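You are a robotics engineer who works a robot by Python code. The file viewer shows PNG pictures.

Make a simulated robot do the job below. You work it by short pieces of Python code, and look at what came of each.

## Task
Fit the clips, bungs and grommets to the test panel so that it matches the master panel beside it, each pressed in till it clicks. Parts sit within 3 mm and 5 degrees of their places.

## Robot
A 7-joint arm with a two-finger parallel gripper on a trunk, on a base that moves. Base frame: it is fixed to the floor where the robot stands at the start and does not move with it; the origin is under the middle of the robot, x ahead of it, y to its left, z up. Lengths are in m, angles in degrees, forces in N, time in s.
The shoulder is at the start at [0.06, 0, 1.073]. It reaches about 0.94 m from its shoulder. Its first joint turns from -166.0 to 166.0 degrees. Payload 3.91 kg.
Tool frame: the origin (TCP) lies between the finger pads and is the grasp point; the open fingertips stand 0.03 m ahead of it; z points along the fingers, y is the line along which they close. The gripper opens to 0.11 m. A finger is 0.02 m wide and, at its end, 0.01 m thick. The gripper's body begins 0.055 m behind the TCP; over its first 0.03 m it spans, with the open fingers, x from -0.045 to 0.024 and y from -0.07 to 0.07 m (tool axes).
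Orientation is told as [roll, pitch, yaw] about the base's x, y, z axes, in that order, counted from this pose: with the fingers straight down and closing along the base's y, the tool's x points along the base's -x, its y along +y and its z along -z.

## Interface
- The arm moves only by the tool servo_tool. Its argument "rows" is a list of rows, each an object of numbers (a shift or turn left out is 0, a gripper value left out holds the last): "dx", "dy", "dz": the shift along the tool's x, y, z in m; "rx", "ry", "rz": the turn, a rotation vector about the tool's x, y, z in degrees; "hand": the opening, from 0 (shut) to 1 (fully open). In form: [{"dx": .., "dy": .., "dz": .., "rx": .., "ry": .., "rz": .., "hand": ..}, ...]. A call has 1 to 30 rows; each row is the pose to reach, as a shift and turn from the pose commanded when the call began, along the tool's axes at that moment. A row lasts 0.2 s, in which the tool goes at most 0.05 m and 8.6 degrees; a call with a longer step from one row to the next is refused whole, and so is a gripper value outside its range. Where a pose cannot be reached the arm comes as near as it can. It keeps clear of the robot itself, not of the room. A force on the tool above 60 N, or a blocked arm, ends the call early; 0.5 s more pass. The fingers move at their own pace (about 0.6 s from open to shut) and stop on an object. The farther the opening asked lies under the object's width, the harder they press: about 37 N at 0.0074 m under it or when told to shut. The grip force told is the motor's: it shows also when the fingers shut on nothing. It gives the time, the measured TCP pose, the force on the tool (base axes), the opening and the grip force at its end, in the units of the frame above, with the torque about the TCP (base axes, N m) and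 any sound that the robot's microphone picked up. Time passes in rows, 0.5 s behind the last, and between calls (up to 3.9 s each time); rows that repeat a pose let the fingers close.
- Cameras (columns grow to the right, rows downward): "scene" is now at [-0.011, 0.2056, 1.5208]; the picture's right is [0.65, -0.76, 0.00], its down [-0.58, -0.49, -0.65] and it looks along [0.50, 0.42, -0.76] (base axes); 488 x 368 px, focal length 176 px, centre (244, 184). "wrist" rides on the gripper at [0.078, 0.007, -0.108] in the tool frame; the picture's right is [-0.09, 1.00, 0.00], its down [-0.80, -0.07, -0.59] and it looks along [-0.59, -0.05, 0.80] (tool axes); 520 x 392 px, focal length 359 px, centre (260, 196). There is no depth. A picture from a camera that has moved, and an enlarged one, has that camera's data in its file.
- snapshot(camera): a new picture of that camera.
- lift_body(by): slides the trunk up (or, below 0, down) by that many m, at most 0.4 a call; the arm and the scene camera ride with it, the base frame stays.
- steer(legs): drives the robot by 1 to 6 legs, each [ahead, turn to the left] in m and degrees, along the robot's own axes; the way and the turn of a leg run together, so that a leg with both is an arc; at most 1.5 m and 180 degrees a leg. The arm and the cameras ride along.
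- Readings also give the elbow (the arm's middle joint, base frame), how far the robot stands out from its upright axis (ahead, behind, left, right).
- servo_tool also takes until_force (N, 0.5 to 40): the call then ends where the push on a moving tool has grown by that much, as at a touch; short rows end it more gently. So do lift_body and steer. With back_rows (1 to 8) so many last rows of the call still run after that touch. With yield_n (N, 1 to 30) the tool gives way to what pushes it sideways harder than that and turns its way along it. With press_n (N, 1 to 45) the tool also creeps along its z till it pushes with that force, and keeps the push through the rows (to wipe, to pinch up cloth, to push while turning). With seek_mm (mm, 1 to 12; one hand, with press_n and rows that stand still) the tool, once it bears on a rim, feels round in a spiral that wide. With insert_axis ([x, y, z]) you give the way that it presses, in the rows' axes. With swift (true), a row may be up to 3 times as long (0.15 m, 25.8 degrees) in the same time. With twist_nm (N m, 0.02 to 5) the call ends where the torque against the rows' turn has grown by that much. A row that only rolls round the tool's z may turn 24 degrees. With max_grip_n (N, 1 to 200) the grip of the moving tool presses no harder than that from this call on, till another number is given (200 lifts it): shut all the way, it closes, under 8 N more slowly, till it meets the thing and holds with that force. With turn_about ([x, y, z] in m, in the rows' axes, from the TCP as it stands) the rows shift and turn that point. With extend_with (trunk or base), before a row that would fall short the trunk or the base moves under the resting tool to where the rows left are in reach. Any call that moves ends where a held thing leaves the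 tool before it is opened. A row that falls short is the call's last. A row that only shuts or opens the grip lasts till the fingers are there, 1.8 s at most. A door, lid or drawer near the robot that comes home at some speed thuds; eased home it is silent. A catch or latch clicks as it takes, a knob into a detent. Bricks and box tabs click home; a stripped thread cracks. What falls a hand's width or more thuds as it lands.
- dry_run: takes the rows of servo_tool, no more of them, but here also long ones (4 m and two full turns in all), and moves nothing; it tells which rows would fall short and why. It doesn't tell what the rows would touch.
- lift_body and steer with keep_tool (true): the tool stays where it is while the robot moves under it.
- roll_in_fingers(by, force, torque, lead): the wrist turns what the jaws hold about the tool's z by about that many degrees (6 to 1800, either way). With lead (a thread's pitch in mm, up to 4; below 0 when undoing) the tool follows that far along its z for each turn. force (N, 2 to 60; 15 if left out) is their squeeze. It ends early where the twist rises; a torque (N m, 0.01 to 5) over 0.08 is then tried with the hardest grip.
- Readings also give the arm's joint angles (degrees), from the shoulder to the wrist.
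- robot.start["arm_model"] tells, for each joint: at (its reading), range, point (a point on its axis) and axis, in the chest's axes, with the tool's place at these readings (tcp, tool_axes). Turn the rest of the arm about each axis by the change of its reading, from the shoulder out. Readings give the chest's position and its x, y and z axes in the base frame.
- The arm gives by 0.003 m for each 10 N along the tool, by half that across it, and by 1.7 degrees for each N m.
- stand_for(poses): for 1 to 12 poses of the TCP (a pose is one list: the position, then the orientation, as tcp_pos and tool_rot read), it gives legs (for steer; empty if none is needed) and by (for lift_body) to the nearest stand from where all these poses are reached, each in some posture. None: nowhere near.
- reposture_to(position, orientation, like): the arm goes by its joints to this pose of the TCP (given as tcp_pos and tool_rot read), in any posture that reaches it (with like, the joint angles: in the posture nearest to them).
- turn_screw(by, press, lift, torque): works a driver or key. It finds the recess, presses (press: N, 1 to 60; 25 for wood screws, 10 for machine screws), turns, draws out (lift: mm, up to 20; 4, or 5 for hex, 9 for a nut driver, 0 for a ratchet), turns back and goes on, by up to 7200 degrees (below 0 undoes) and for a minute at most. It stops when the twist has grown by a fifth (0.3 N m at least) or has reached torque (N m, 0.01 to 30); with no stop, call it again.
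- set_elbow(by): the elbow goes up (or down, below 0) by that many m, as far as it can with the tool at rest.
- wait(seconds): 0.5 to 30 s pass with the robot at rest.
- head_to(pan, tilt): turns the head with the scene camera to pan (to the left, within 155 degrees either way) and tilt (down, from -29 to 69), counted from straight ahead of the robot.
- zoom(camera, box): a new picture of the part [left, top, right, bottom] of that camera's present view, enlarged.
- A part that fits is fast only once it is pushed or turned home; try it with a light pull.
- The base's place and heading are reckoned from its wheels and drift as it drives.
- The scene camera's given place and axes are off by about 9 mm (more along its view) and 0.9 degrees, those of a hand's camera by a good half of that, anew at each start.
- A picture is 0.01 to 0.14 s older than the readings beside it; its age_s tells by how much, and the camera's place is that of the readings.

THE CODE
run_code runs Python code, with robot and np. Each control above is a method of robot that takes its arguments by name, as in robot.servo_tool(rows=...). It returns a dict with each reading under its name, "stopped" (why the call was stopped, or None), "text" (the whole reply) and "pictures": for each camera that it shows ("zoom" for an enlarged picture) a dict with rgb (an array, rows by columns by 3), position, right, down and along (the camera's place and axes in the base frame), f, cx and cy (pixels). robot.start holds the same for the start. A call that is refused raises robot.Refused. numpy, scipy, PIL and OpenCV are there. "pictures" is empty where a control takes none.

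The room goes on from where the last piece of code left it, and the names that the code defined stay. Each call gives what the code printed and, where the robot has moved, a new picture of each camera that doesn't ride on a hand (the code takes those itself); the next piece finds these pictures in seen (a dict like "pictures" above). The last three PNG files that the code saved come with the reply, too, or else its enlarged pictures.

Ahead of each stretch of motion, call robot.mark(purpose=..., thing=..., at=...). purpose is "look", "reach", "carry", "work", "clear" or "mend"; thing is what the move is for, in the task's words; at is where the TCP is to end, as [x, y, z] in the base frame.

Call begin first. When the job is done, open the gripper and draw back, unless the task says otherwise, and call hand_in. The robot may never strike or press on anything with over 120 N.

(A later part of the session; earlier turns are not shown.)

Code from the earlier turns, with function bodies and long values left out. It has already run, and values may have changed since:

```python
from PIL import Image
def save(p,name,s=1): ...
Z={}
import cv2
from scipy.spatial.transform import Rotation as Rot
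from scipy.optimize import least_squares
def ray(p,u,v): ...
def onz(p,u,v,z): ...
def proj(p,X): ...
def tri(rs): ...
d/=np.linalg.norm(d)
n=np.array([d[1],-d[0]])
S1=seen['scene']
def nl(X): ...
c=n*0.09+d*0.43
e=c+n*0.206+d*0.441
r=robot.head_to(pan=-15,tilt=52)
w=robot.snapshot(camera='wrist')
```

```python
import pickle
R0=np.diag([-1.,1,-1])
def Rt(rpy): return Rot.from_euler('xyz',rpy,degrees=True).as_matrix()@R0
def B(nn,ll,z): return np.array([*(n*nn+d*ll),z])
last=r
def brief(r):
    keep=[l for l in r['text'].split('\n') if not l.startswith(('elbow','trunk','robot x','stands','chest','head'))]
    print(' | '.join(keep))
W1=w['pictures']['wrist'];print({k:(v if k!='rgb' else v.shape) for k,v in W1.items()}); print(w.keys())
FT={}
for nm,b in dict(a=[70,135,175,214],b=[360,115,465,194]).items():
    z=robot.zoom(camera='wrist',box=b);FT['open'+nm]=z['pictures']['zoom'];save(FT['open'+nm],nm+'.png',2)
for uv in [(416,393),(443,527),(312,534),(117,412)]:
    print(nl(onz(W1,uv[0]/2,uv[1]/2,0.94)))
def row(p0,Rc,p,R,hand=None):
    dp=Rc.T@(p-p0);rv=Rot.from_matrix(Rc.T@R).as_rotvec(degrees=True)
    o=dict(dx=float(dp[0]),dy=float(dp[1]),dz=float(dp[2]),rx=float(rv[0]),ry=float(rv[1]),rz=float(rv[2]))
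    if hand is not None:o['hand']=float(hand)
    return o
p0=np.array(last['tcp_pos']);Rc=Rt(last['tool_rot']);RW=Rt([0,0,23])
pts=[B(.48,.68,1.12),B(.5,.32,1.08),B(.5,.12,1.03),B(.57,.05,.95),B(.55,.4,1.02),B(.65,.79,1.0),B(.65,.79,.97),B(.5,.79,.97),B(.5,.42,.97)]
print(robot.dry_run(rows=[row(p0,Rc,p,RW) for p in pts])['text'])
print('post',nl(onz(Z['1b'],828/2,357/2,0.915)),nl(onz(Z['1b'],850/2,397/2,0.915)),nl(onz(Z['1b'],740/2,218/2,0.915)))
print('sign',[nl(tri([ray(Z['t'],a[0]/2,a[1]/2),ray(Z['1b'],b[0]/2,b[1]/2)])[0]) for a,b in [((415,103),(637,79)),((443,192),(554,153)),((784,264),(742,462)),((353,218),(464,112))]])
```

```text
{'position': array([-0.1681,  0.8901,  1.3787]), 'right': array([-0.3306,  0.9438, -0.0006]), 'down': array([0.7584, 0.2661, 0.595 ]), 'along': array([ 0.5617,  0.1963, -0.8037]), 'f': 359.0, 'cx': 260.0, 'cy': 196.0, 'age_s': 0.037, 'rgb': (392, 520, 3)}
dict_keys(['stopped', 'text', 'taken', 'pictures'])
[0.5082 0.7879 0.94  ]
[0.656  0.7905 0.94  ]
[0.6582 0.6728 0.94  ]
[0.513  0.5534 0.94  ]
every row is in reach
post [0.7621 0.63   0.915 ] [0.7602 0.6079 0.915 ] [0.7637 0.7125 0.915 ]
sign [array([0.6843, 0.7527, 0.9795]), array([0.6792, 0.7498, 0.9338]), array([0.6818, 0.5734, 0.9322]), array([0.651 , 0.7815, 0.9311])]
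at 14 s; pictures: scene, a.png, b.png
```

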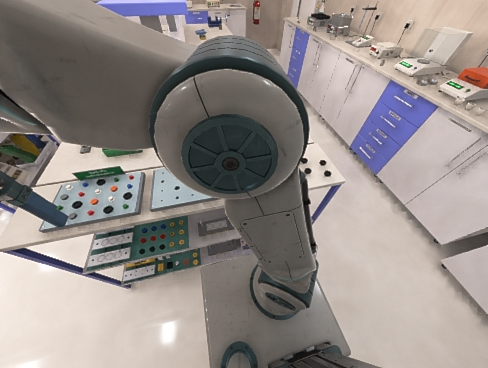

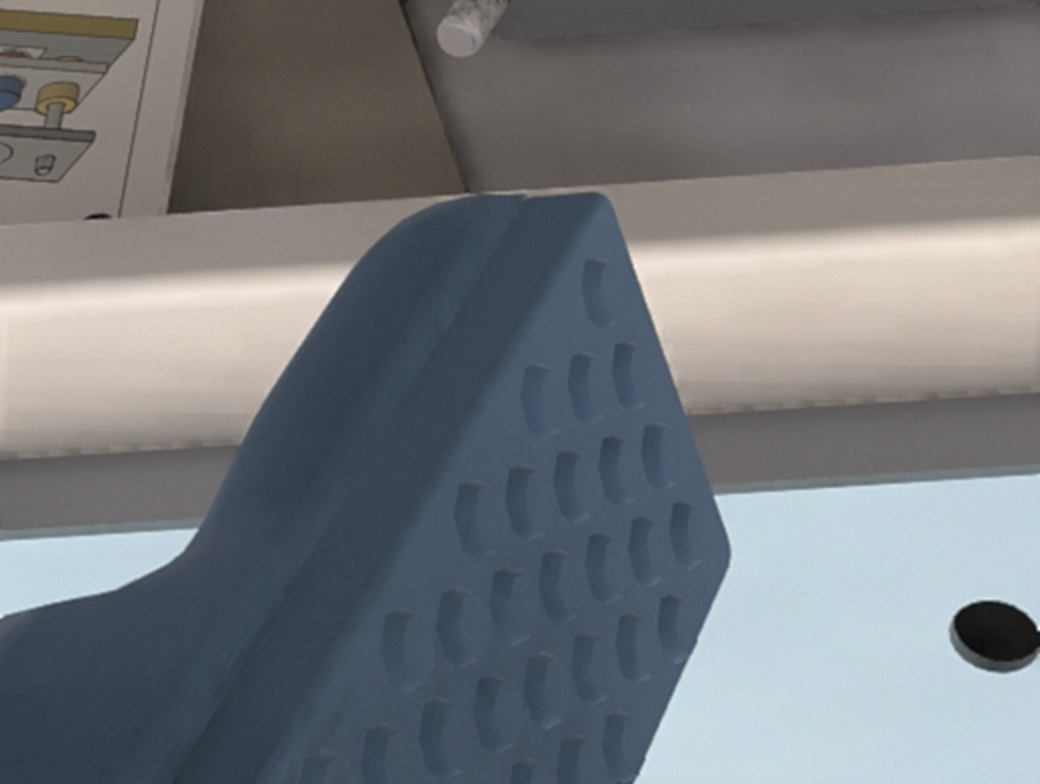

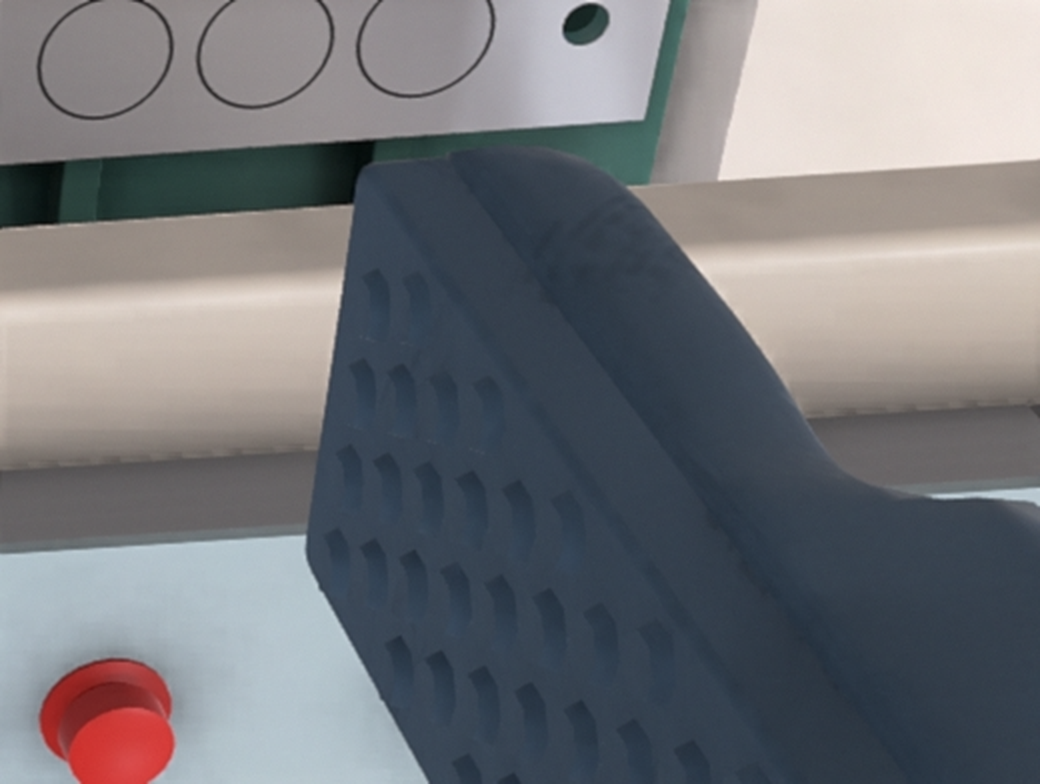

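```python
import time
from scipy.ndimage import gaussian_filter1d
CMD=dict(p=np.array(last['tcp_pos']),R=Rt(last['tool_rot']),hand=1.0)
LOG=[]
def servo(rows,**kw):
    global last
    r=robot.servo_tool(rows=rows,**kw);last=r;LOG.append({k:v for k,v in r.items() if k!='pictures'});return r
def plan(way,vmax=0.04,acc=0.015,rnd=0.012):
    P=np.array([CMD['p']]+[np.array(x,float) for x in way])
    s=np.r_[0,np.cumsum(np.linalg.norm(np.diff(P,axis=0),axis=1))];L=s[-1]
    if L<1e-6: return P[-1:],np.array([1.])
    N=max(int(L/0.0005),4);ss=np.linspace(0,L,N+1)
    Q=np.stack([np.interp(ss,s,P[:,i]) for i in range(3)],1)
    if len(way)>1 and rnd>0:
        sg=rnd/(L/N);m=min(int(4*sg)+1,N)
        E=np.vstack([2*Q[0]-Q[m:0:-1],Q,2*Q[-1]-Q[-2:-m-2:-1]])
        Q=gaussian_filter1d(E,sg,axis=0,mode='nearest')[m:m+N+1];Q[0]=P[0];Q[-1]=P[-1]
    s=np.r_[0,np.cumsum(np.linalg.norm(np.diff(Q,axis=0),axis=1))];L=s[-1]
    k=1
    while True:
        i=np.arange(k);v=np.minimum(np.minimum((i+.6)*acc,(k-i-.4)*acc),vmax)
        if v.sum()>=L:break
        k+=1
    t=np.cumsum(v)/v.sum()
    return np.stack([np.interp(t*L,s,Q[:,i]) for i in range(3)],1),t
def go(way,R=None,hand=None,hand_from=0.0,vmax=0.04,acc=0.015,rnd=0.012,hold=0,**kw):
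    if np.ndim(way)==1: way=[way]
    Q,t=plan(way,vmax,acc,rnd)
    R=CMD['R'] if R is None else R
    rv=Rot.from_matrix(CMD['R'].T@R).as_rotvec()
    rows=[row(CMD['p'],CMD['R'],q,CMD['R']@Rot.from_rotvec(rv*a).as_matrix(),hand if (hand is not None and a>=hand_from) else None) for q,a in zip(Q,t)]
    rows+= [dict(rows[-1]) for _ in range(hold)]
    r=servo(rows,**kw)
    if hand is not None: CMD['hand']=hand
    if r['stopped']:
        CMD['p']=np.array(r['tcp_pos']);CMD['R']=Rt(r['tool_rot'])
    else:
        CMD['p']=Q[-1].copy();CMD['R']=R
    return r
VIEWS=[]
def tiles(tag,boxes=None):
    full=robot.snapshot(camera='wrist')['pictures']['wrist']
    if boxes is None:
        boxes=[[x,y,x+173,y+131] for y in (0,85,170) for x in (0,116,232,347)]
    T=[robot.zoom(camera='wrist',box=b)['pictures']['zoom'] for b in boxes]
    V=dict(tag=tag,full=full,T=T,p=np.array(last['tcp_pos']),rpy=np.array(last['tool_rot']),w=last['width'],q=last['joint angles'])
    VIEWS.append(V);return V
t0=time.time();V=tiles('v0');print(time.time()-t0)
P1=B(.46,.70,1.13)
robot.mark(purpose='reach',thing='first grommet, passing over the test panel',at=P1.tolist())
r=go(P1,R=RW);brief(r);print(P1,r.keys(),r['pictures'].keys(),r['chest position'])
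V=tiles('v1');save(V['full'],'a.png',2);print(time.time()-t0)
```

```text
3.729379177093506
t: 16.3 | tcp_pos: [0.1561, 0.8227, 1.1293] | tool_rot: [0.0, -0.2, 22.8] | ft_force: [0.0, -0.1, 0.2] | moment: [-0.01, -0.03, 0.0] | width: 0.1101 | grip_force: 0.1 | joint angles: [-25.1, 7.6, 13.2, 107.1, -1.9, 65.4, 40.4] | joints allow a turn about the tool's z of: [130.0, -220.0]
[0.155  0.8232 1.13  ] dict_keys(['stopped', 'text', 't', 'tcp_pos', 'tool_rot', 'ft_force', 'moment', 'width', 'grip_force', 'joint angles', 'elbow', "joints allow a turn about the tool's z of", 'trunk travel left (down, up)', 'robot x, y, heading', 'stands out', 'chest position', 'chest axes', 'head pan, tilt', 'pictures']) dict_keys([]) [-0.0991, 0.4283, 1.0737]
8.338007926940918
at 16 s; pictures: scene, a.png
```

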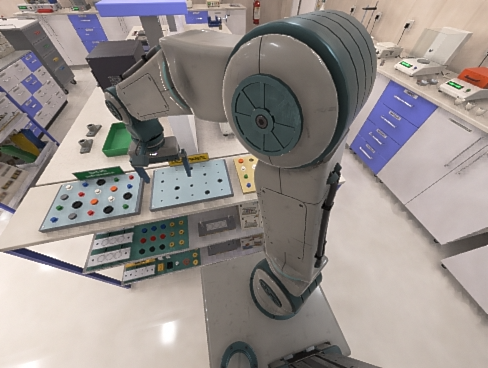

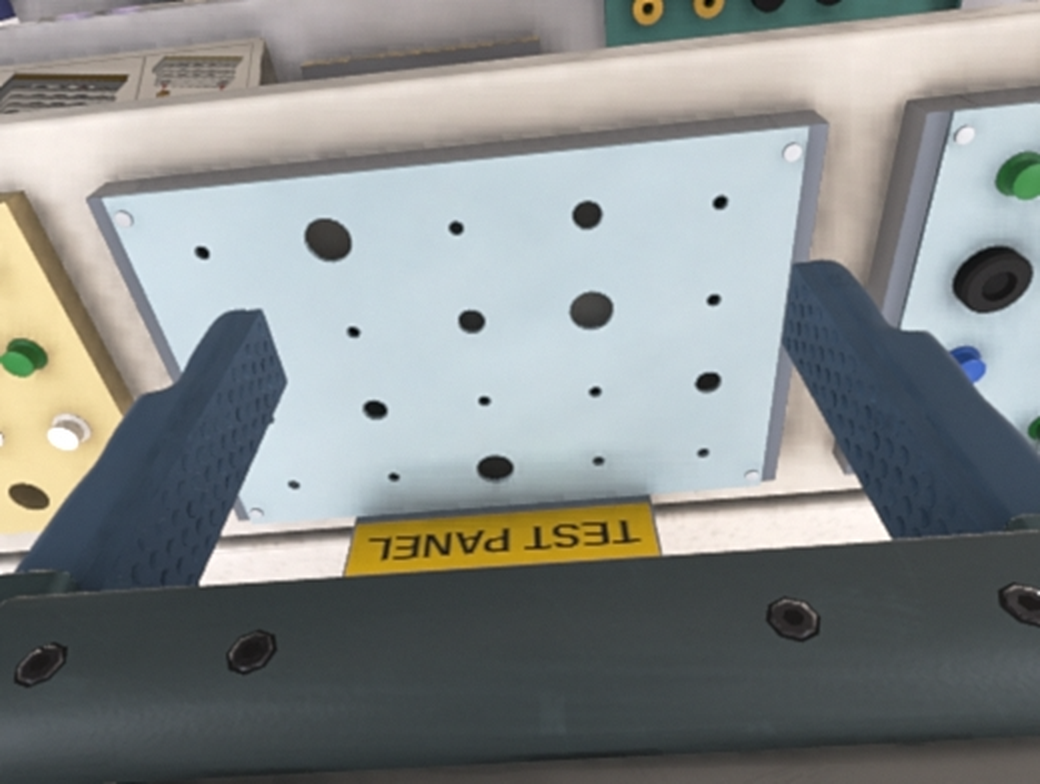

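```python
P2=B(.48,.52,1.09)
robot.mark(purpose='reach',thing='first grommet, passing over the tray',at=P2.tolist())
r=go(P2);brief(r);print(P2,r['chest position'])
V=tiles('v2');save(V['full'],'a.png',2)
P3=B(.49,.28,1.07)
robot.mark(purpose='reach',thing='first grommet, passing over the tray',at=P3.tolist())
r=go(P3);brief(r);print(P3,r['chest position'])
V=tiles('v3');save(V['full'],'b.png',2)
save(VIEWS[1]['T'][5],'c.png',2)
for V in VIEWS: print(V['full']['position'],V['T'][-1]['position'],V['full']['along'],V['T'][-1]['along'],V['T'][5]['f'],V['T'][5]['cx'],V['T'][5]['cy'])
```

```text
t: 18.4 | tcp_pos: [0.2417, 0.6643, 1.0899] | tool_rot: [0.0, -0.3, 22.8] | ft_force: [-0.3, -0.7, -0.1] | moment: [0.0, -0.05, -0.03] | width: 0.1101 | grip_force: 0.1 | joint angles: [-10.4, 0.4, 1.5, 122.4, 0.1, 57.0, 13.4] | joints allow a turn about the tool's z of: [150.0, -180.0]
[0.2427 0.6647 1.09  ] [-0.0991, 0.4283, 1.0737]
t: 20.5 | tcp_pos: [0.344, 0.4462, 1.0706] | tool_rot: [0.0, -0.3, 22.8] | ft_force: [-0.6, 0.3, -0.4] | moment: [0.01, 0.03, 0.03] | width: 0.1101 | grip_force: 0.0 | joint angles: [10.1, 6.8, -16.4, 118.8, 2.6, 54.5, -26.5] | joints allow a turn about the tool's z of: [200.0, -150.0]
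[0.3444 0.4471 1.07  ] [-0.0992, 0.4281, 1.0737]
[-0.1681  0.8901  1.3787] [-0.1681  0.8901  1.3787] [ 0.5617  0.1963 -0.8037] [ 0.5617  0.1963 -0.8037] 1074.1 432.1 332.2
[0.0811 0.7995 1.2374] [0.0811 0.7995 1.2374] [ 0.568   0.1826 -0.8026] [ 0.568   0.1826 -0.8026] 1074.1 432.1 332.2
[0.1668 0.6402 1.1988] [0.1668 0.6402 1.1988] [ 0.5673  0.1846 -0.8025] [ 0.5673  0.1846 -0.8025] 1074.1 432.1 332.2
[0.2688 0.4218 1.1779] [0.2688 0.4218 1.1779] [ 0.5678  0.1847 -0.8022] [ 0.5678  0.1847 -0.8022] 1074.1 432.1 332.2
at 21 s; pictures: scene, a.png, b.png, c.png
```

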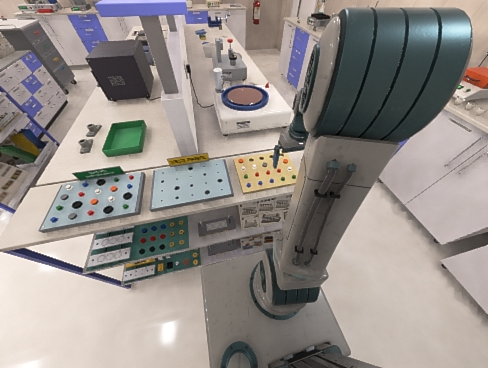

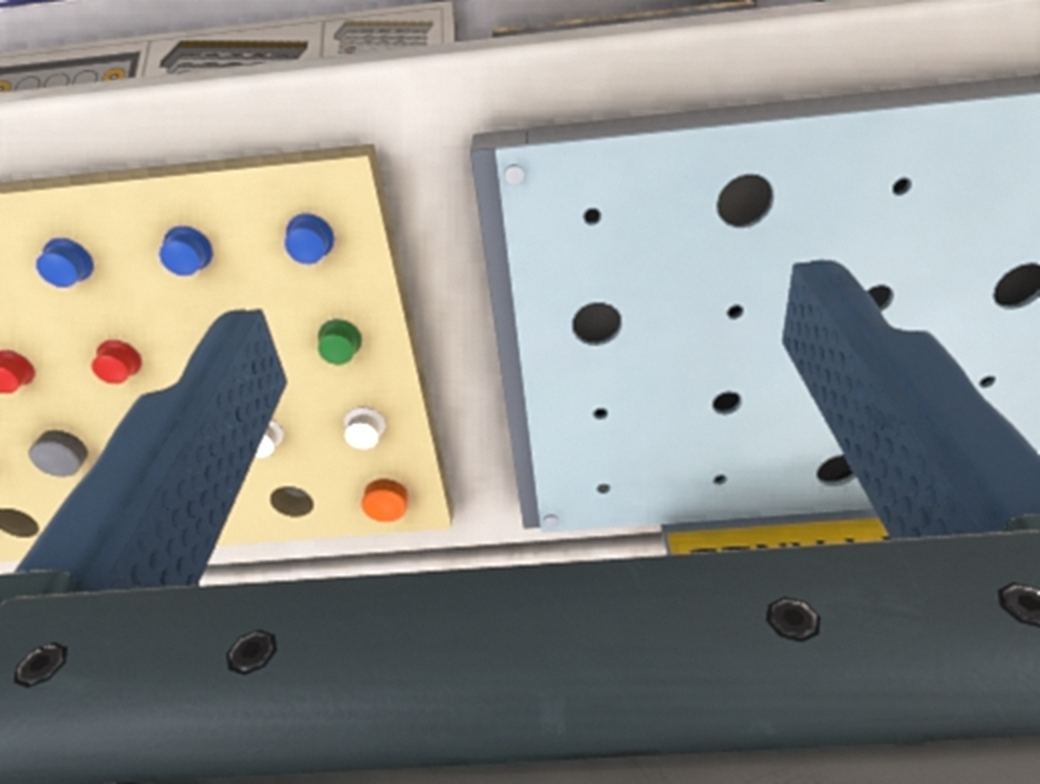

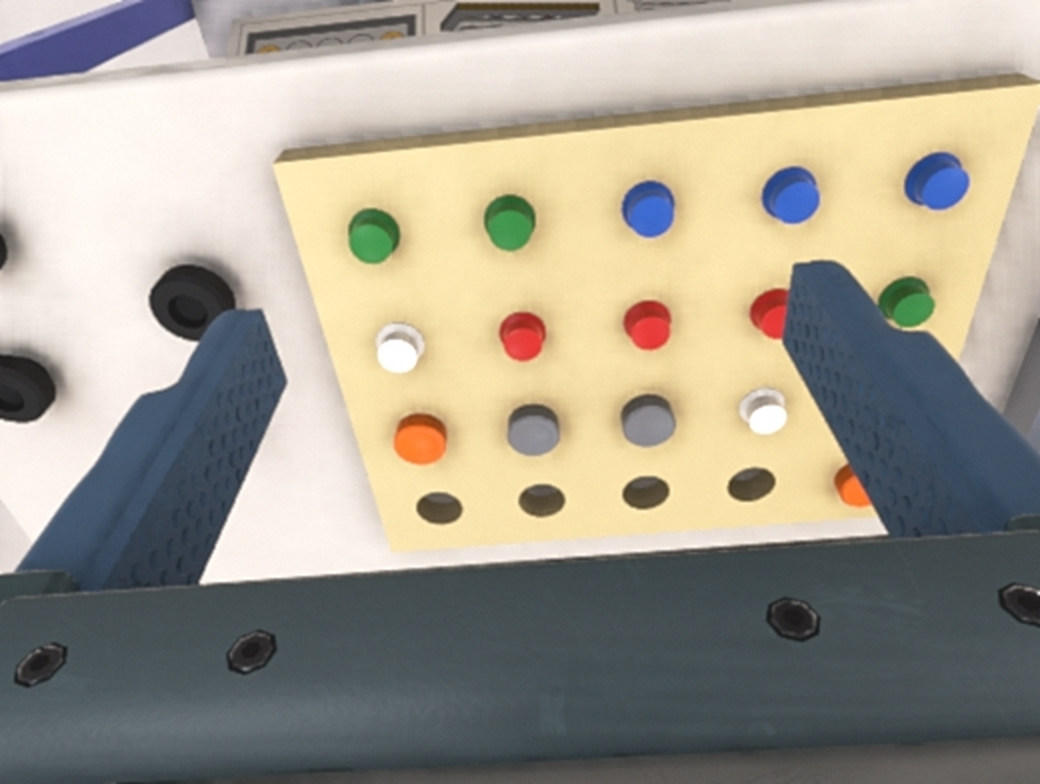

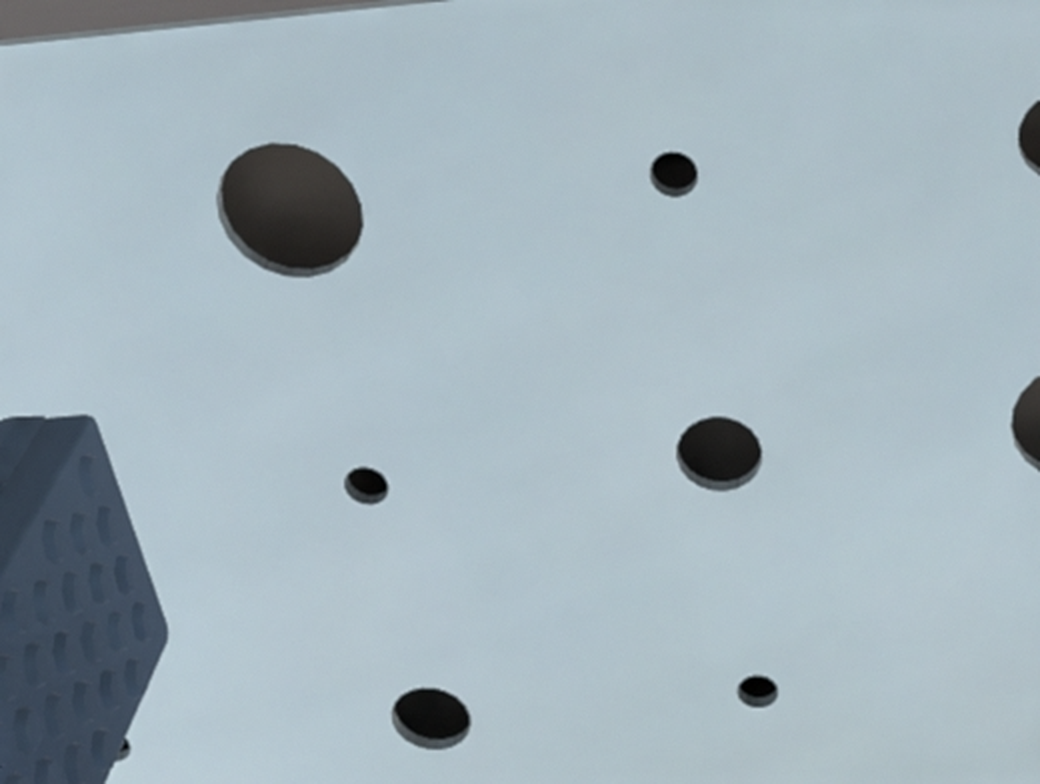

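```python
from scipy.ndimage import map_coordinates
MASTER=[['white','blue','grommet','green','red'],['grey','red','white','orange','blue'],['green','grommet','orange','white','grommet'],['blue','grey','red','grommet','green']]
TRAY=[['orange',None,None,None,None],['white','white','grey','grey','orange'],['green','red','red','red','white'],['blue','blue','blue','green','green']]
def kind(c): return 'grommet' if c=='grommet' else 'bung' if c in('grey','orange') else 'clip'
def Rcam(p):
    M=np.stack([p['right'],p['down'],p['along']],1);U,_,Vt=np.linalg.svd(M);return U@Vt
# rough grids
f1=VIEWS[1]['full'];f2=VIEWS[2]['full'];f3=VIEWS[3]['full']
print(tri([ray(f1,202/2,252/2),ray(f2,592/2,216/2)]),tri([ray(f1,294/2,485/2),ray(f2,603/2,488/2)]))
print(tri([ray(f3,751/2,484/2),ray(f2,291/2,501/2)]))
zp=tri([ray(f1,202/2,252/2),ray(f2,592/2,216/2)])[0][2];zt=tri([ray(f3,751/2,484/2),ray(f2,291/2,501/2)])[0][2]
def grid(c00,c04,c30,c34): return {(i,j):(c00*(1-j/4)+c04*j/4)*(1-i/3)+(c30*(1-j/4)+c34*j/4)*i/3 for i in range(4) for j in range(5)}
H0=grid(*[onz(f1,u/2,v/2,zp) for u,v in[(703,453),(294,485),(720,202),(202,252)]])
K0=grid(onz(f2,385/2,497/2,zt+.003),onz(f3,439/2,508/2,zt),onz(f3,936/2,180/2,zt+.003),onz(f3,373/2,234/2,zt+.003))
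def radial(img,c,rmax,nang=48,rmin=1.0,thr=22):
    """outermost edge against the surrounding colour; continuous pixel coords"""
    I=img.astype(float);out=[]
    rr=np.arange(rmax,rmin,-0.25)
    for a in np.arange(nang)*2*np.pi/nang:
        xs=c[0]+rr*np.cos(a);ys=c[1]+rr*np.sin(a)
        ok=(xs>1)&(ys>1)&(xs<I.shape[1]-1)&(ys<I.shape[0]-1)
        if not ok.all(): continue
        pr=np.stack([map_coordinates(I[...,k],[ys-.5,xs-.5],order=1) for k in range(3)],1)
        g=np.linalg.norm(gaussian_filter1d(pr,2.0,axis=0,order=1,mode='nearest'),axis=1)*4
        idx=np.where((g[1:-1]>thr)&(g[1:-1]>=g[:-2])&(g[1:-1]>g[2:]))[0]
        if len(idx)==0: continue
        i=idx[0]+1;de=0.5*(g[i-1]-g[i+1])/(g[i-1]-2*g[i]+g[i+1]);r_=rr[i]-0.25*de
        out.append([c[0]+r_*np.cos(a),c[1]+r_*np.sin(a)])
    return np.array(out).reshape(-1,2)
# nominal camera in tool frame
RCT=np.mean([Rt(V['rpy']).T@Rcam(V['full']) for V in VIEWS],0);U,_,Vt=np.linalg.svd(RCT);RCT=U@Vt
print([Rt(V['rpy']).T@(V['full']['position']-V['p']) for V in VIEWS])
print([Rot.from_matrix(RCT.T@Rt(V['rpy']).T@Rcam(V['full'])).as_rotvec(degrees=True) for V in VIEWS])
PCT=np.array([.078,.007,-.108])
mask=np.zeros((392,520),np.uint8)
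cv2.fillPoly(mask,[np.array([(0,565),(15,565),(135,390),(175,378),(215,308),(268,302),(294,382),(208,575),(880,532),(776,342),(787,256),(845,254),(890,320),(930,325),(1040,470),(1040,784),(0,784)])//2],1);MASKOPEN=mask
def norm(p,uv): return (np.array(uv)-[p['cx'],p['cy']])/p['f']
def best_tile(V,X,rad):
    best=None
    for T in V['T']:
        c=proj(T,X);rp=rad*T['f']/((X-T['position'])@T['along'])
        m=min(c[0],c[1],520-c[0],392-c[1])-rp
        if best is None or m>best[0]:best=(m,T,c,rp)
    return best
OBS=[]
HR=dict(clip=.0033,bung=.006,grommet=.01);PR=dict(clip=.012,bung=.013)
for vi,V in enumerate(VIEWS):
    vis=cv2.resize(V['full']['rgb'],None,fx=3,fy=3,interpolation=cv2.INTER_CUBIC)
    items=[(('H',)+k,X,HR[kind(MASTER[k[0]][k[1]])]) for k,X in H0.items()]+[(('K',)+k,X,.009 if TRAY[k[0]][k[1]] is None else PR[kind(TRAY[k[0]][k[1]])]) for k,X in K0.items()]
    for key,X,rad in items:
        m,T,c,rp=best_tile(V,X,rad*1.15+.004)
        if m<0: continue
        cf=proj(V['full'],X);rf=rp*359/T['f'];mm=np.zeros_like(mask);cv2.circle(mm,(int(cf[0]),int(cf[1])),int(rf),1,-1)
        if (mm&mask).any(): continue
        if key[0]=='H':
            x0,y0=int(c[0]-rp),int(c[1]-rp);sub=T['rgb'][y0:int(c[1]+rp),x0:int(c[0]+rp)].mean(2)
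            yy,xx=np.nonzero(sub<0.6*np.percentile(sub,90));c=np.array([xx.mean()+x0+.5,yy.mean()+y0+.5])
        pts=radial(T['rgb'],c,rp)
        if len(pts)<25: continue
        xy=norm(T,pts);OBS.append((vi,key,xy))
        for q in xy: cv2.circle(vis,(int((q[0]*359+260)*3),int((q[1]*359+196)*3)),1,(255,0,255),-1)
    Image.fromarray(vis[:900]).save(f'v{vi}.png')
print(len(OBS))
```

```text
(array([0.2667, 0.703 , 0.9287]), [np.float64(0.0005139198002760953), np.float64(0.0005139198002759067)]) (array([0.4049, 0.7631, 0.9286]), [np.float64(0.0007731805020071816), np.float64(0.0007731805020072451)])
(array([0.4713, 0.6081, 0.9201]), [np.float64(0.0008166674401191607), np.float64(0.0008166674401191164)])
[array([ 0.0781,  0.0074, -0.1079]), array([ 0.0778,  0.0077, -0.1084]), array([ 0.0778,  0.0068, -0.1093]), array([ 0.0782,  0.0066, -0.1077])]
[array([-0.1062, -0.1169,  0.0581]), array([-0.0182, -0.0367,  0.0107]), array([ 0.0768,  0.0777, -0.0344]), array([ 0.0477,  0.076 , -0.0343])]
65
at 21 s; pictures: v1.png, v2.png, v3.png
```

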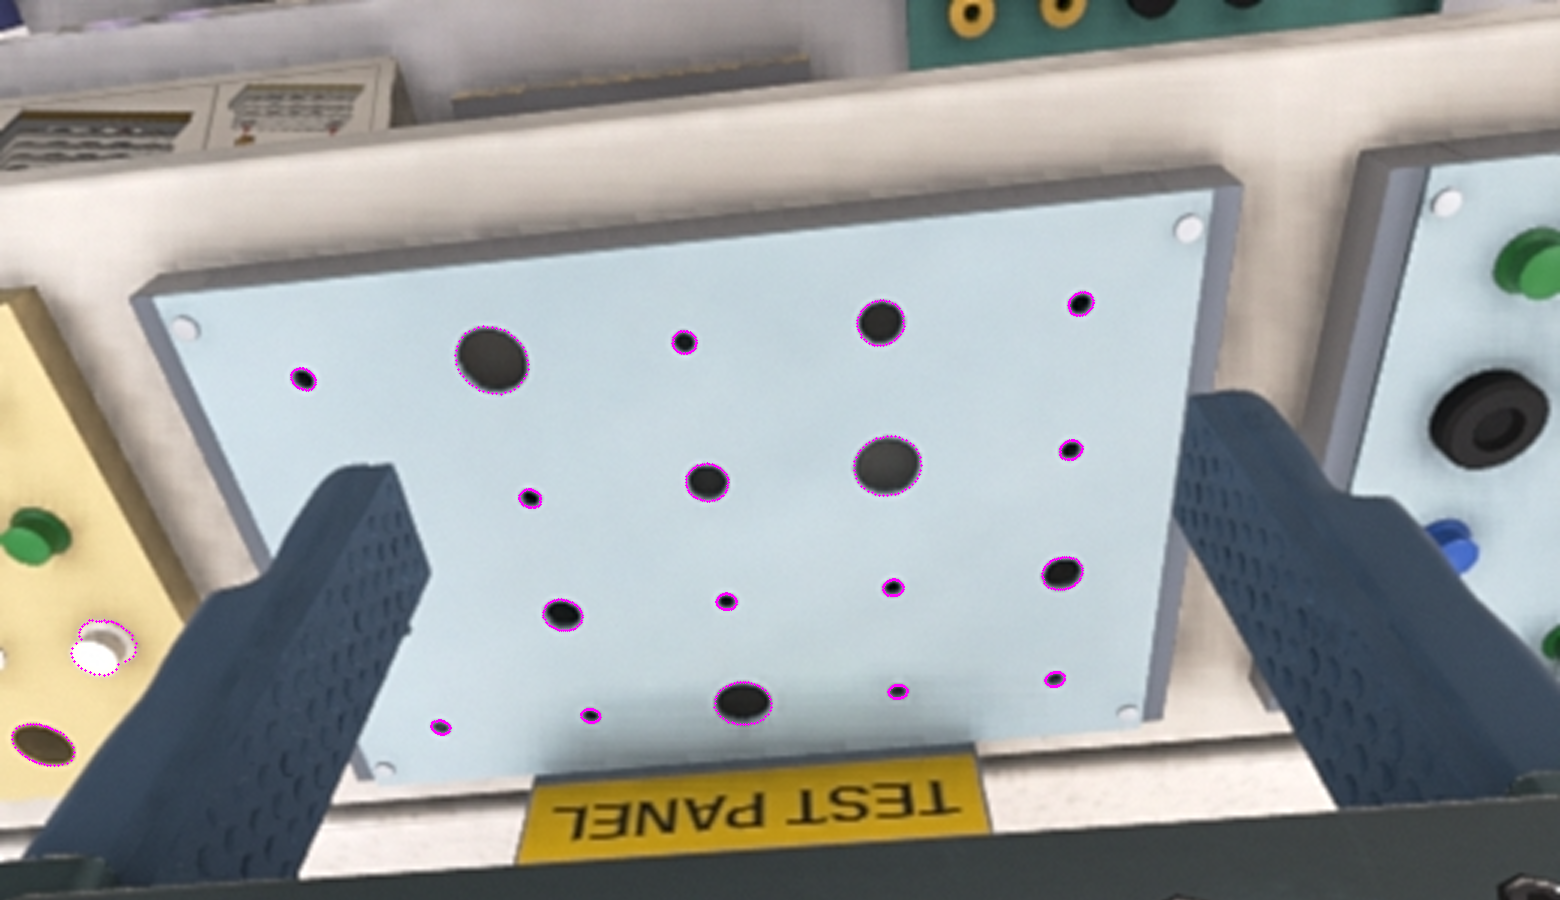

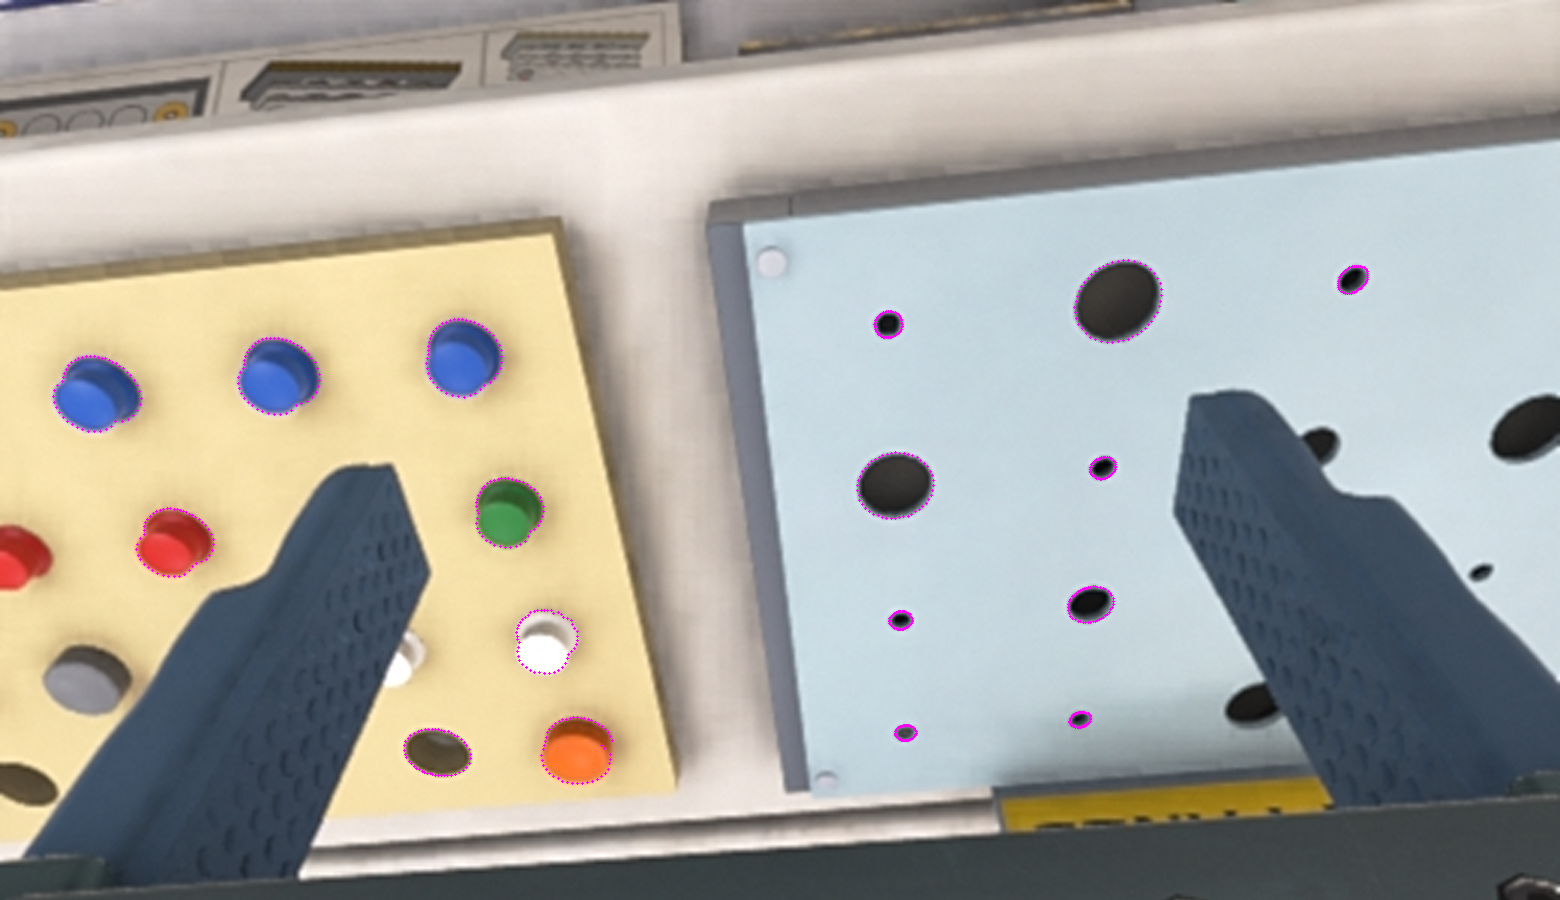

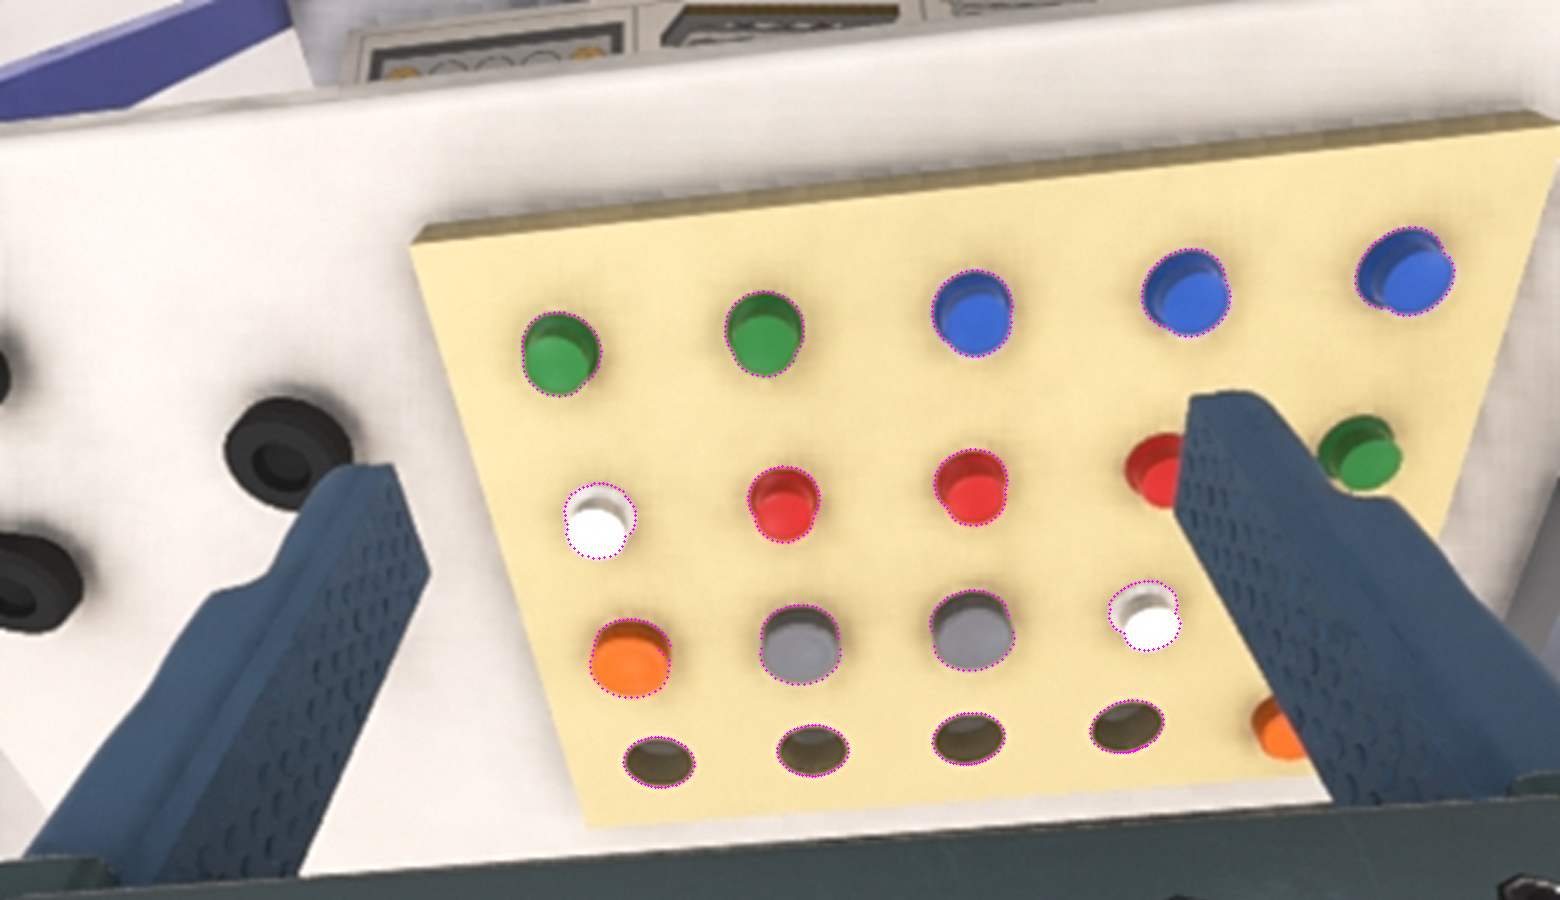

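```python
from scipy.sparse import lil_matrix
class PS:
    def __init__(s): s.i={};s.x=[];s.sig=[]
    def add(s,k,v,sig=None):
        v=np.atleast_1d(v).astype(float);s.i[k]=slice(len(s.x),len(s.x)+len(v));s.x+=list(v);s.sig+=list(np.broadcast_to(np.inf if sig is None else sig,v.shape))
def dirs(xy,R,k):
    r2=(xy**2).sum(1,keepdims=True);u=xy*(1+k[0]+k[1]*r2)
    return np.c_[u,np.ones(len(u))]@R.T
def seg_dist(o,D,c,z0,z1,r):
    a=o[:2]+D[:,:2]*((z0-o[2])/D[:,2:3])-c
    if z1==z0: return np.linalg.norm(a,axis=1)-r
    b=o[:2]+D[:,:2]*((z1-o[2])/D[:,2:3])-c;e=b-a
    t=np.clip(-(a*e).sum(1)/(e*e).sum(1),0,1)
    return np.linalg.norm(a+t[:,None]*e,axis=1)-r
def sil(kd,o,D,c,z,g):
    if kd=='clip': return np.minimum(seg_dist(o,D,c,z,z+.0005,g[0]),seg_dist(o,D,c,z+.003,z+g[2],g[1]))
    return seg_dist(o,D,c,z,z+g[1],g[0])
def BA(OBS,sp=.0003,sr=.05,sk=(.01,.05),verbose=True):
    P=PS();P.add('rot',[0,0,0],np.radians(1));P.add('k',[0,0],sk);P.add('zp',zp);P.add('zt',zt);P.add('zg',.912,.02)
    for k in HR:P.add('h'+k,HR[k])
    P.add('hk',.009);P.add('clip',[.009,.007,.009]);P.add('bung',[.011,.008]);P.add('grommet',[.015,.008],.005)
    for vi in sorted({o[0] for o in OBS}): P.add(('p',vi),[0,0,0],sp);P.add(('r',vi),[0,0,0],np.radians(sr))
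    for key in sorted({o[1] for o in OBS}): P.add(key,(H0 if key[0]=='H' else K0 if key[0]=='K' else G0)[key[1:]][:2])
    x0=np.array(P.x);sig=np.array(P.sig);RC={vi:Rcam(VIEWS[vi]['full']) for vi in {o[0] for o in OBS}}
    def res(x,split=False):
        g=lambda k:x[P.i[k]];out=[];Rm=Rot.from_rotvec(g('rot')).as_matrix()
        cam={vi:(VIEWS[vi]['full']['position']+g(('p',vi)),Rot.from_rotvec(g(('r',vi))).as_matrix()@RC[vi]@Rm) for vi in RC}
        for vi,key,xy in OBS:
            o,R=cam[vi];D=dirs(xy,R,g('k'));c=g(key)
            if key[0]=='H': e=seg_dist(o,D,c,g('zp')[0],g('zp')[0],g('h'+kind(MASTER[key[1]][key[2]]))[0])
            elif key[0]=='G': e=sil('grommet',o,D,c,g('zg')[0],g('grommet'))
            elif TRAY[key[1]][key[2]] is None: e=seg_dist(o,D,c,g('zt')[0],g('zt')[0],g('hk')[0])
            else: kd=kind(TRAY[key[1]][key[2]]);e=sil(kd,o,D,c,g('zt')[0],g(kd))
            out.append(e if split else e/(0.001*np.linalg.norm(o-[*c,.93])))
        if split:return out
        return np.concatenate(out+[(x-x0)/sig])
    s=least_squares(res,x0,x_scale=1e-3,loss='soft_l1',f_scale=1.5,diff_step=None,max_nfev=25)
    cov=np.linalg.inv(s.jac.T@s.jac);sd=np.sqrt(np.diag(cov))
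    S={k:s.x[v] for k,v in P.i.items()};SD={k:sd[v] for k,v in P.i.items()}
    if verbose:
        print('cost',s.cost,'rms mm',1e3*np.sqrt(np.mean(np.concatenate(res(s.x,True))**2)))
        for k in S:
            if k=='rot' or (isinstance(k,tuple) and k[0]=='r'): print(k,np.degrees(S[k]),np.degrees(SD[k]))
            elif k=='k':print(k,S[k],SD[k])
            elif isinstance(k,str) or k[0]=='p':print(k,S[k]*1e3,SD[k]*1e3)
    return S
t0=time.time();S=BA(OBS);print(time.time()-t0)
for t in 'HK':
    for i in range(4): print([tuple(np.round(1e3*nl(np.r_[S[(t,i,j)],0])[:2],1).tolist()) if (t,i,j) in S else None for j in range(5)])
```

```text
cost 132.25117448734454 rms mm 0.15478647058031608
rot [0.308  0.0833 0.3995] [0.0946 0.0629 0.0677]
k [ 0.0028 -0.0013] [0.0033 0.0015]
zp [928.4189] [0.5484]
zt [920.1148] [0.658]
zg [912.] [20.]
hclip [3.5787] [0.0129]
hbung [7.0575] [0.0233]
hgrommet [11.0822] [0.0248]
hk [11.8423] [0.0304]
clip [ 9.9809  7.9433 10.4113] [0.0227 0.0415 0.0885]
bung [11.8093  9.223 ] [0.0579 0.1638]
grommet [15.  8.] [5. 5.]
('p', 0) [-0.079  -0.0013 -0.0762] [0.2896 0.2783 0.2896]
('r', 0) [-0.0127  0.0266  0.0023] [0.0385 0.0375 0.0369]
('p', 1) [ 0.0565 -0.0946  0.307 ] [0.2412 0.2365 0.2742]
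('r', 1) [ 0.0007 -0.0219  0.0217] [0.0348 0.0366 0.0334]
('p', 2) [ 0.1155  0.0732 -0.1527] [0.2106 0.2398 0.2374]
('r', 2) [-0.0144 -0.0173 -0.0471] [0.0354 0.0363 0.0327]
('p', 3) [-0.092   0.0216  0.0053] [0.2865 0.2817 0.2617]
('r', 3) [0.0274 0.0138 0.0166] [0.0468 0.0403 0.043 ]
4.451550722122192
[(662.5, 788.8), (663.2, 728.8), (663.9, 668.8), (664.5, 608.7), (665.1, 548.7)]
[(612.6, 788.3), (613.2, 728.3), (613.9, 668.3), (614.5, 608.2), (615.2, 548.2)]
[(562.6, 787.8), (563.2, 727.8), (563.9, 667.7), (564.6, 607.7), (565.2, 547.7)]
[(512.7, 787.3), (513.3, 727.2), (514.0, 667.2), (514.6, 607.2), (515.2, 547.1)]
[(666.5, 432.5), (667.1, 380.4), (667.7, 328.3), (668.4, 276.2), (669.0, 224.1)]
[(616.8, 431.8), (617.3, 379.9), (617.7, 327.7), (618.3, 275.7), (618.9, 223.5)]
[(566.6, 431.4), None, (567.8, 327.2), (568.4, 275.0), (569.1, 222.8)]
[(516.6, 430.8), (517.2, 378.7), (517.8, 326.6), (518.4, 274.4), (519.0, 222.3)]
at 21 s; pictures: none, as the robot has not moved
```

```python
S=BA(OBS,sk=(1e-5,1e-5))
RM=Rot.from_rotvec(S['rot']).as_matrix()
cs=[(FT['opena'],604,192,1,-1),(FT['opena'],732,553,-1,-1),(FT['openb'],359,168,1,1),(FT['openb'],305,553,-1,1)]
def rf_(x):
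    out=[]
    for T,u,v,sx,sy in cs:
        q=(RCT@RM).T@(np.array([sx*x[3],sy*.055,.03])-x[:3]);out+=list((q[:2]/q[2]-norm(T,[u/2,v/2]))*160)
    return out
s=least_squares(rf_,[.078,.007,-.108,.01]);print(s.x,s.fun)
for uv in [(192,303),(17,388)]: print(nl(onz(f3,uv[0]/2,uv[1]/2,.917)))
for a in [(695,311),(651,399),(844,394),(807,495)]: print(nl(onz(Z['k'],a[0]/2,a[1]/2,.925)))
print(nl(onz(Z['k'],489/2,388/2,.933)))
```

```text
cost 133.1170523170888 rms mm 0.1547472232737323
rot [0.2251 0.0477 0.4358] [0.0509 0.0444 0.0591]
k [ 0. -0.] [0. 0.]
zp [928.0194] [0.3451]
zt [919.9204] [0.4097]
zg [912.] [20.]
hclip [3.5795] [0.0127]
hbung [7.0584] [0.0229]
hgrommet [11.0844] [0.0239]
hk [11.8423] [0.0306]
clip [ 9.9775  7.9401 10.4023] [0.0227 0.0415 0.0882]
bung [11.7979  9.2312] [0.0573 0.1634]
grommet [15.  8.] [5. 5.]
('p', 0) [-0.1707 -0.0271 -0.0668] [0.2965 0.2783 0.2879]
('r', 0) [-0.0136  0.0288  0.0021] [0.0381 0.0371 0.0362]
('p', 1) [ 0.1706 -0.1101  0.2697] [0.2275 0.2378 0.2626]
('r', 1) [ 0.0006 -0.025   0.0227] [0.0349 0.0363 0.0331]
('p', 2) [ 0.1693  0.1017 -0.1856] [0.2155 0.2415 0.2399]
('r', 2) [-0.0212 -0.0241 -0.0474] [0.0351 0.0363 0.0327]
('p', 3) [-0.1693  0.0348  0.0458] [0.2948 0.2824 0.2626]
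('r', 3) [0.0367 0.0211 0.0158] [0.0485 0.0403 0.0411]
[ 0.0792  0.0052 -0.1026  0.0094] [ 0.0651  0.0559 -0.0673 -0.0326  0.0395 -0.067  -0.045   0.0455]
[0.5468 0.1385 0.917 ]
[0.5828 0.0445 0.917 ]
[0.5975 0.1345 0.925 ]
[0.5323 0.1485 0.925 ]
[0.5653 0.0548 0.925 ]
[0.4979 0.0681 0.925 ]
[0.5082 0.2284 0.933 ]
at 21 s; pictures: none, as the robot has not moved
```

```python
TIPREL=np.array([-.0792,-.0052,.1326])
RW=Rt([0,0,23.26]);EN=-RW[:,0];EL=RW[:,1];EZ=np.array([0,0,1.])
def cam():
    return robot.snapshot(camera='wrist')['pictures']['wrist']
def tipof(p):
    R=Rcam(p)@RCT.T;return p['position']+R@TIPREL,R
TIPOFF=np.array([-.0012,.0019,.0243])   # tip (camera-measured frame) from the told TCP, tool axes
def tcp_for(tip): return np.array(tip)-RW@TIPOFF
tp,R=tipof(f3);print(tp,Rot.from_matrix(R@R0).as_euler('xyz',degrees=True))
CMD['R']=Rt([0,-0.2,22.8])
G0={(0,):B(.5468,.1385,.917),(1,):B(.613,.124,.917),(2,):B(.512,.057,.917),(3,):B(.581,.044,.917)}
tg=tcp_for(G0[(0,)]+[0,0,.055])
robot.mark(purpose='reach',thing='first grommet',at=tg.tolist())
r=go(tg,R=RW,hand=.048/.11);brief(r);print(tg)
V=tiles('v4');save(V['full'],'a.png',2)
tp,R=tipof(V['full']);print(nl(tp),Rot.from_matrix(R@R0).as_euler('xyz',degrees=True))
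for nm,b in dict(b=[150,125,255,204],c=[290,120,395,199]).items():
    z=robot.zoom(camera='wrist',box=b);FT['mid'+nm]=z['pictures']['zoom'];save(FT['mid'+nm],nm+'.png',2)
```

```text
[0.3443 0.4481 1.0457] [ 0.0444 -0.2561 22.8728]
t: 22.4 | tcp_pos: [0.4519, 0.3344, 0.9953] | tool_rot: [0.1, 0.3, 23.5] | ft_force: [-0.1, -0.4, 0.8] | moment: [0.02, 0.0, 0.0] | width: 0.0481 | grip_force: 0.1 | joint angles: [24.5, 29.3, -17.4, 100.4, 10.4, 52.1, -45.3] | joints allow a turn about the tool's z of: [260.0, -180.0]
[0.4509 0.3362 0.9963]
[0.5485 0.1379 0.9723] [-0.0018  0.2305 23.3129]
at 22 s; pictures: scene, a.png, b.png, c.png
```

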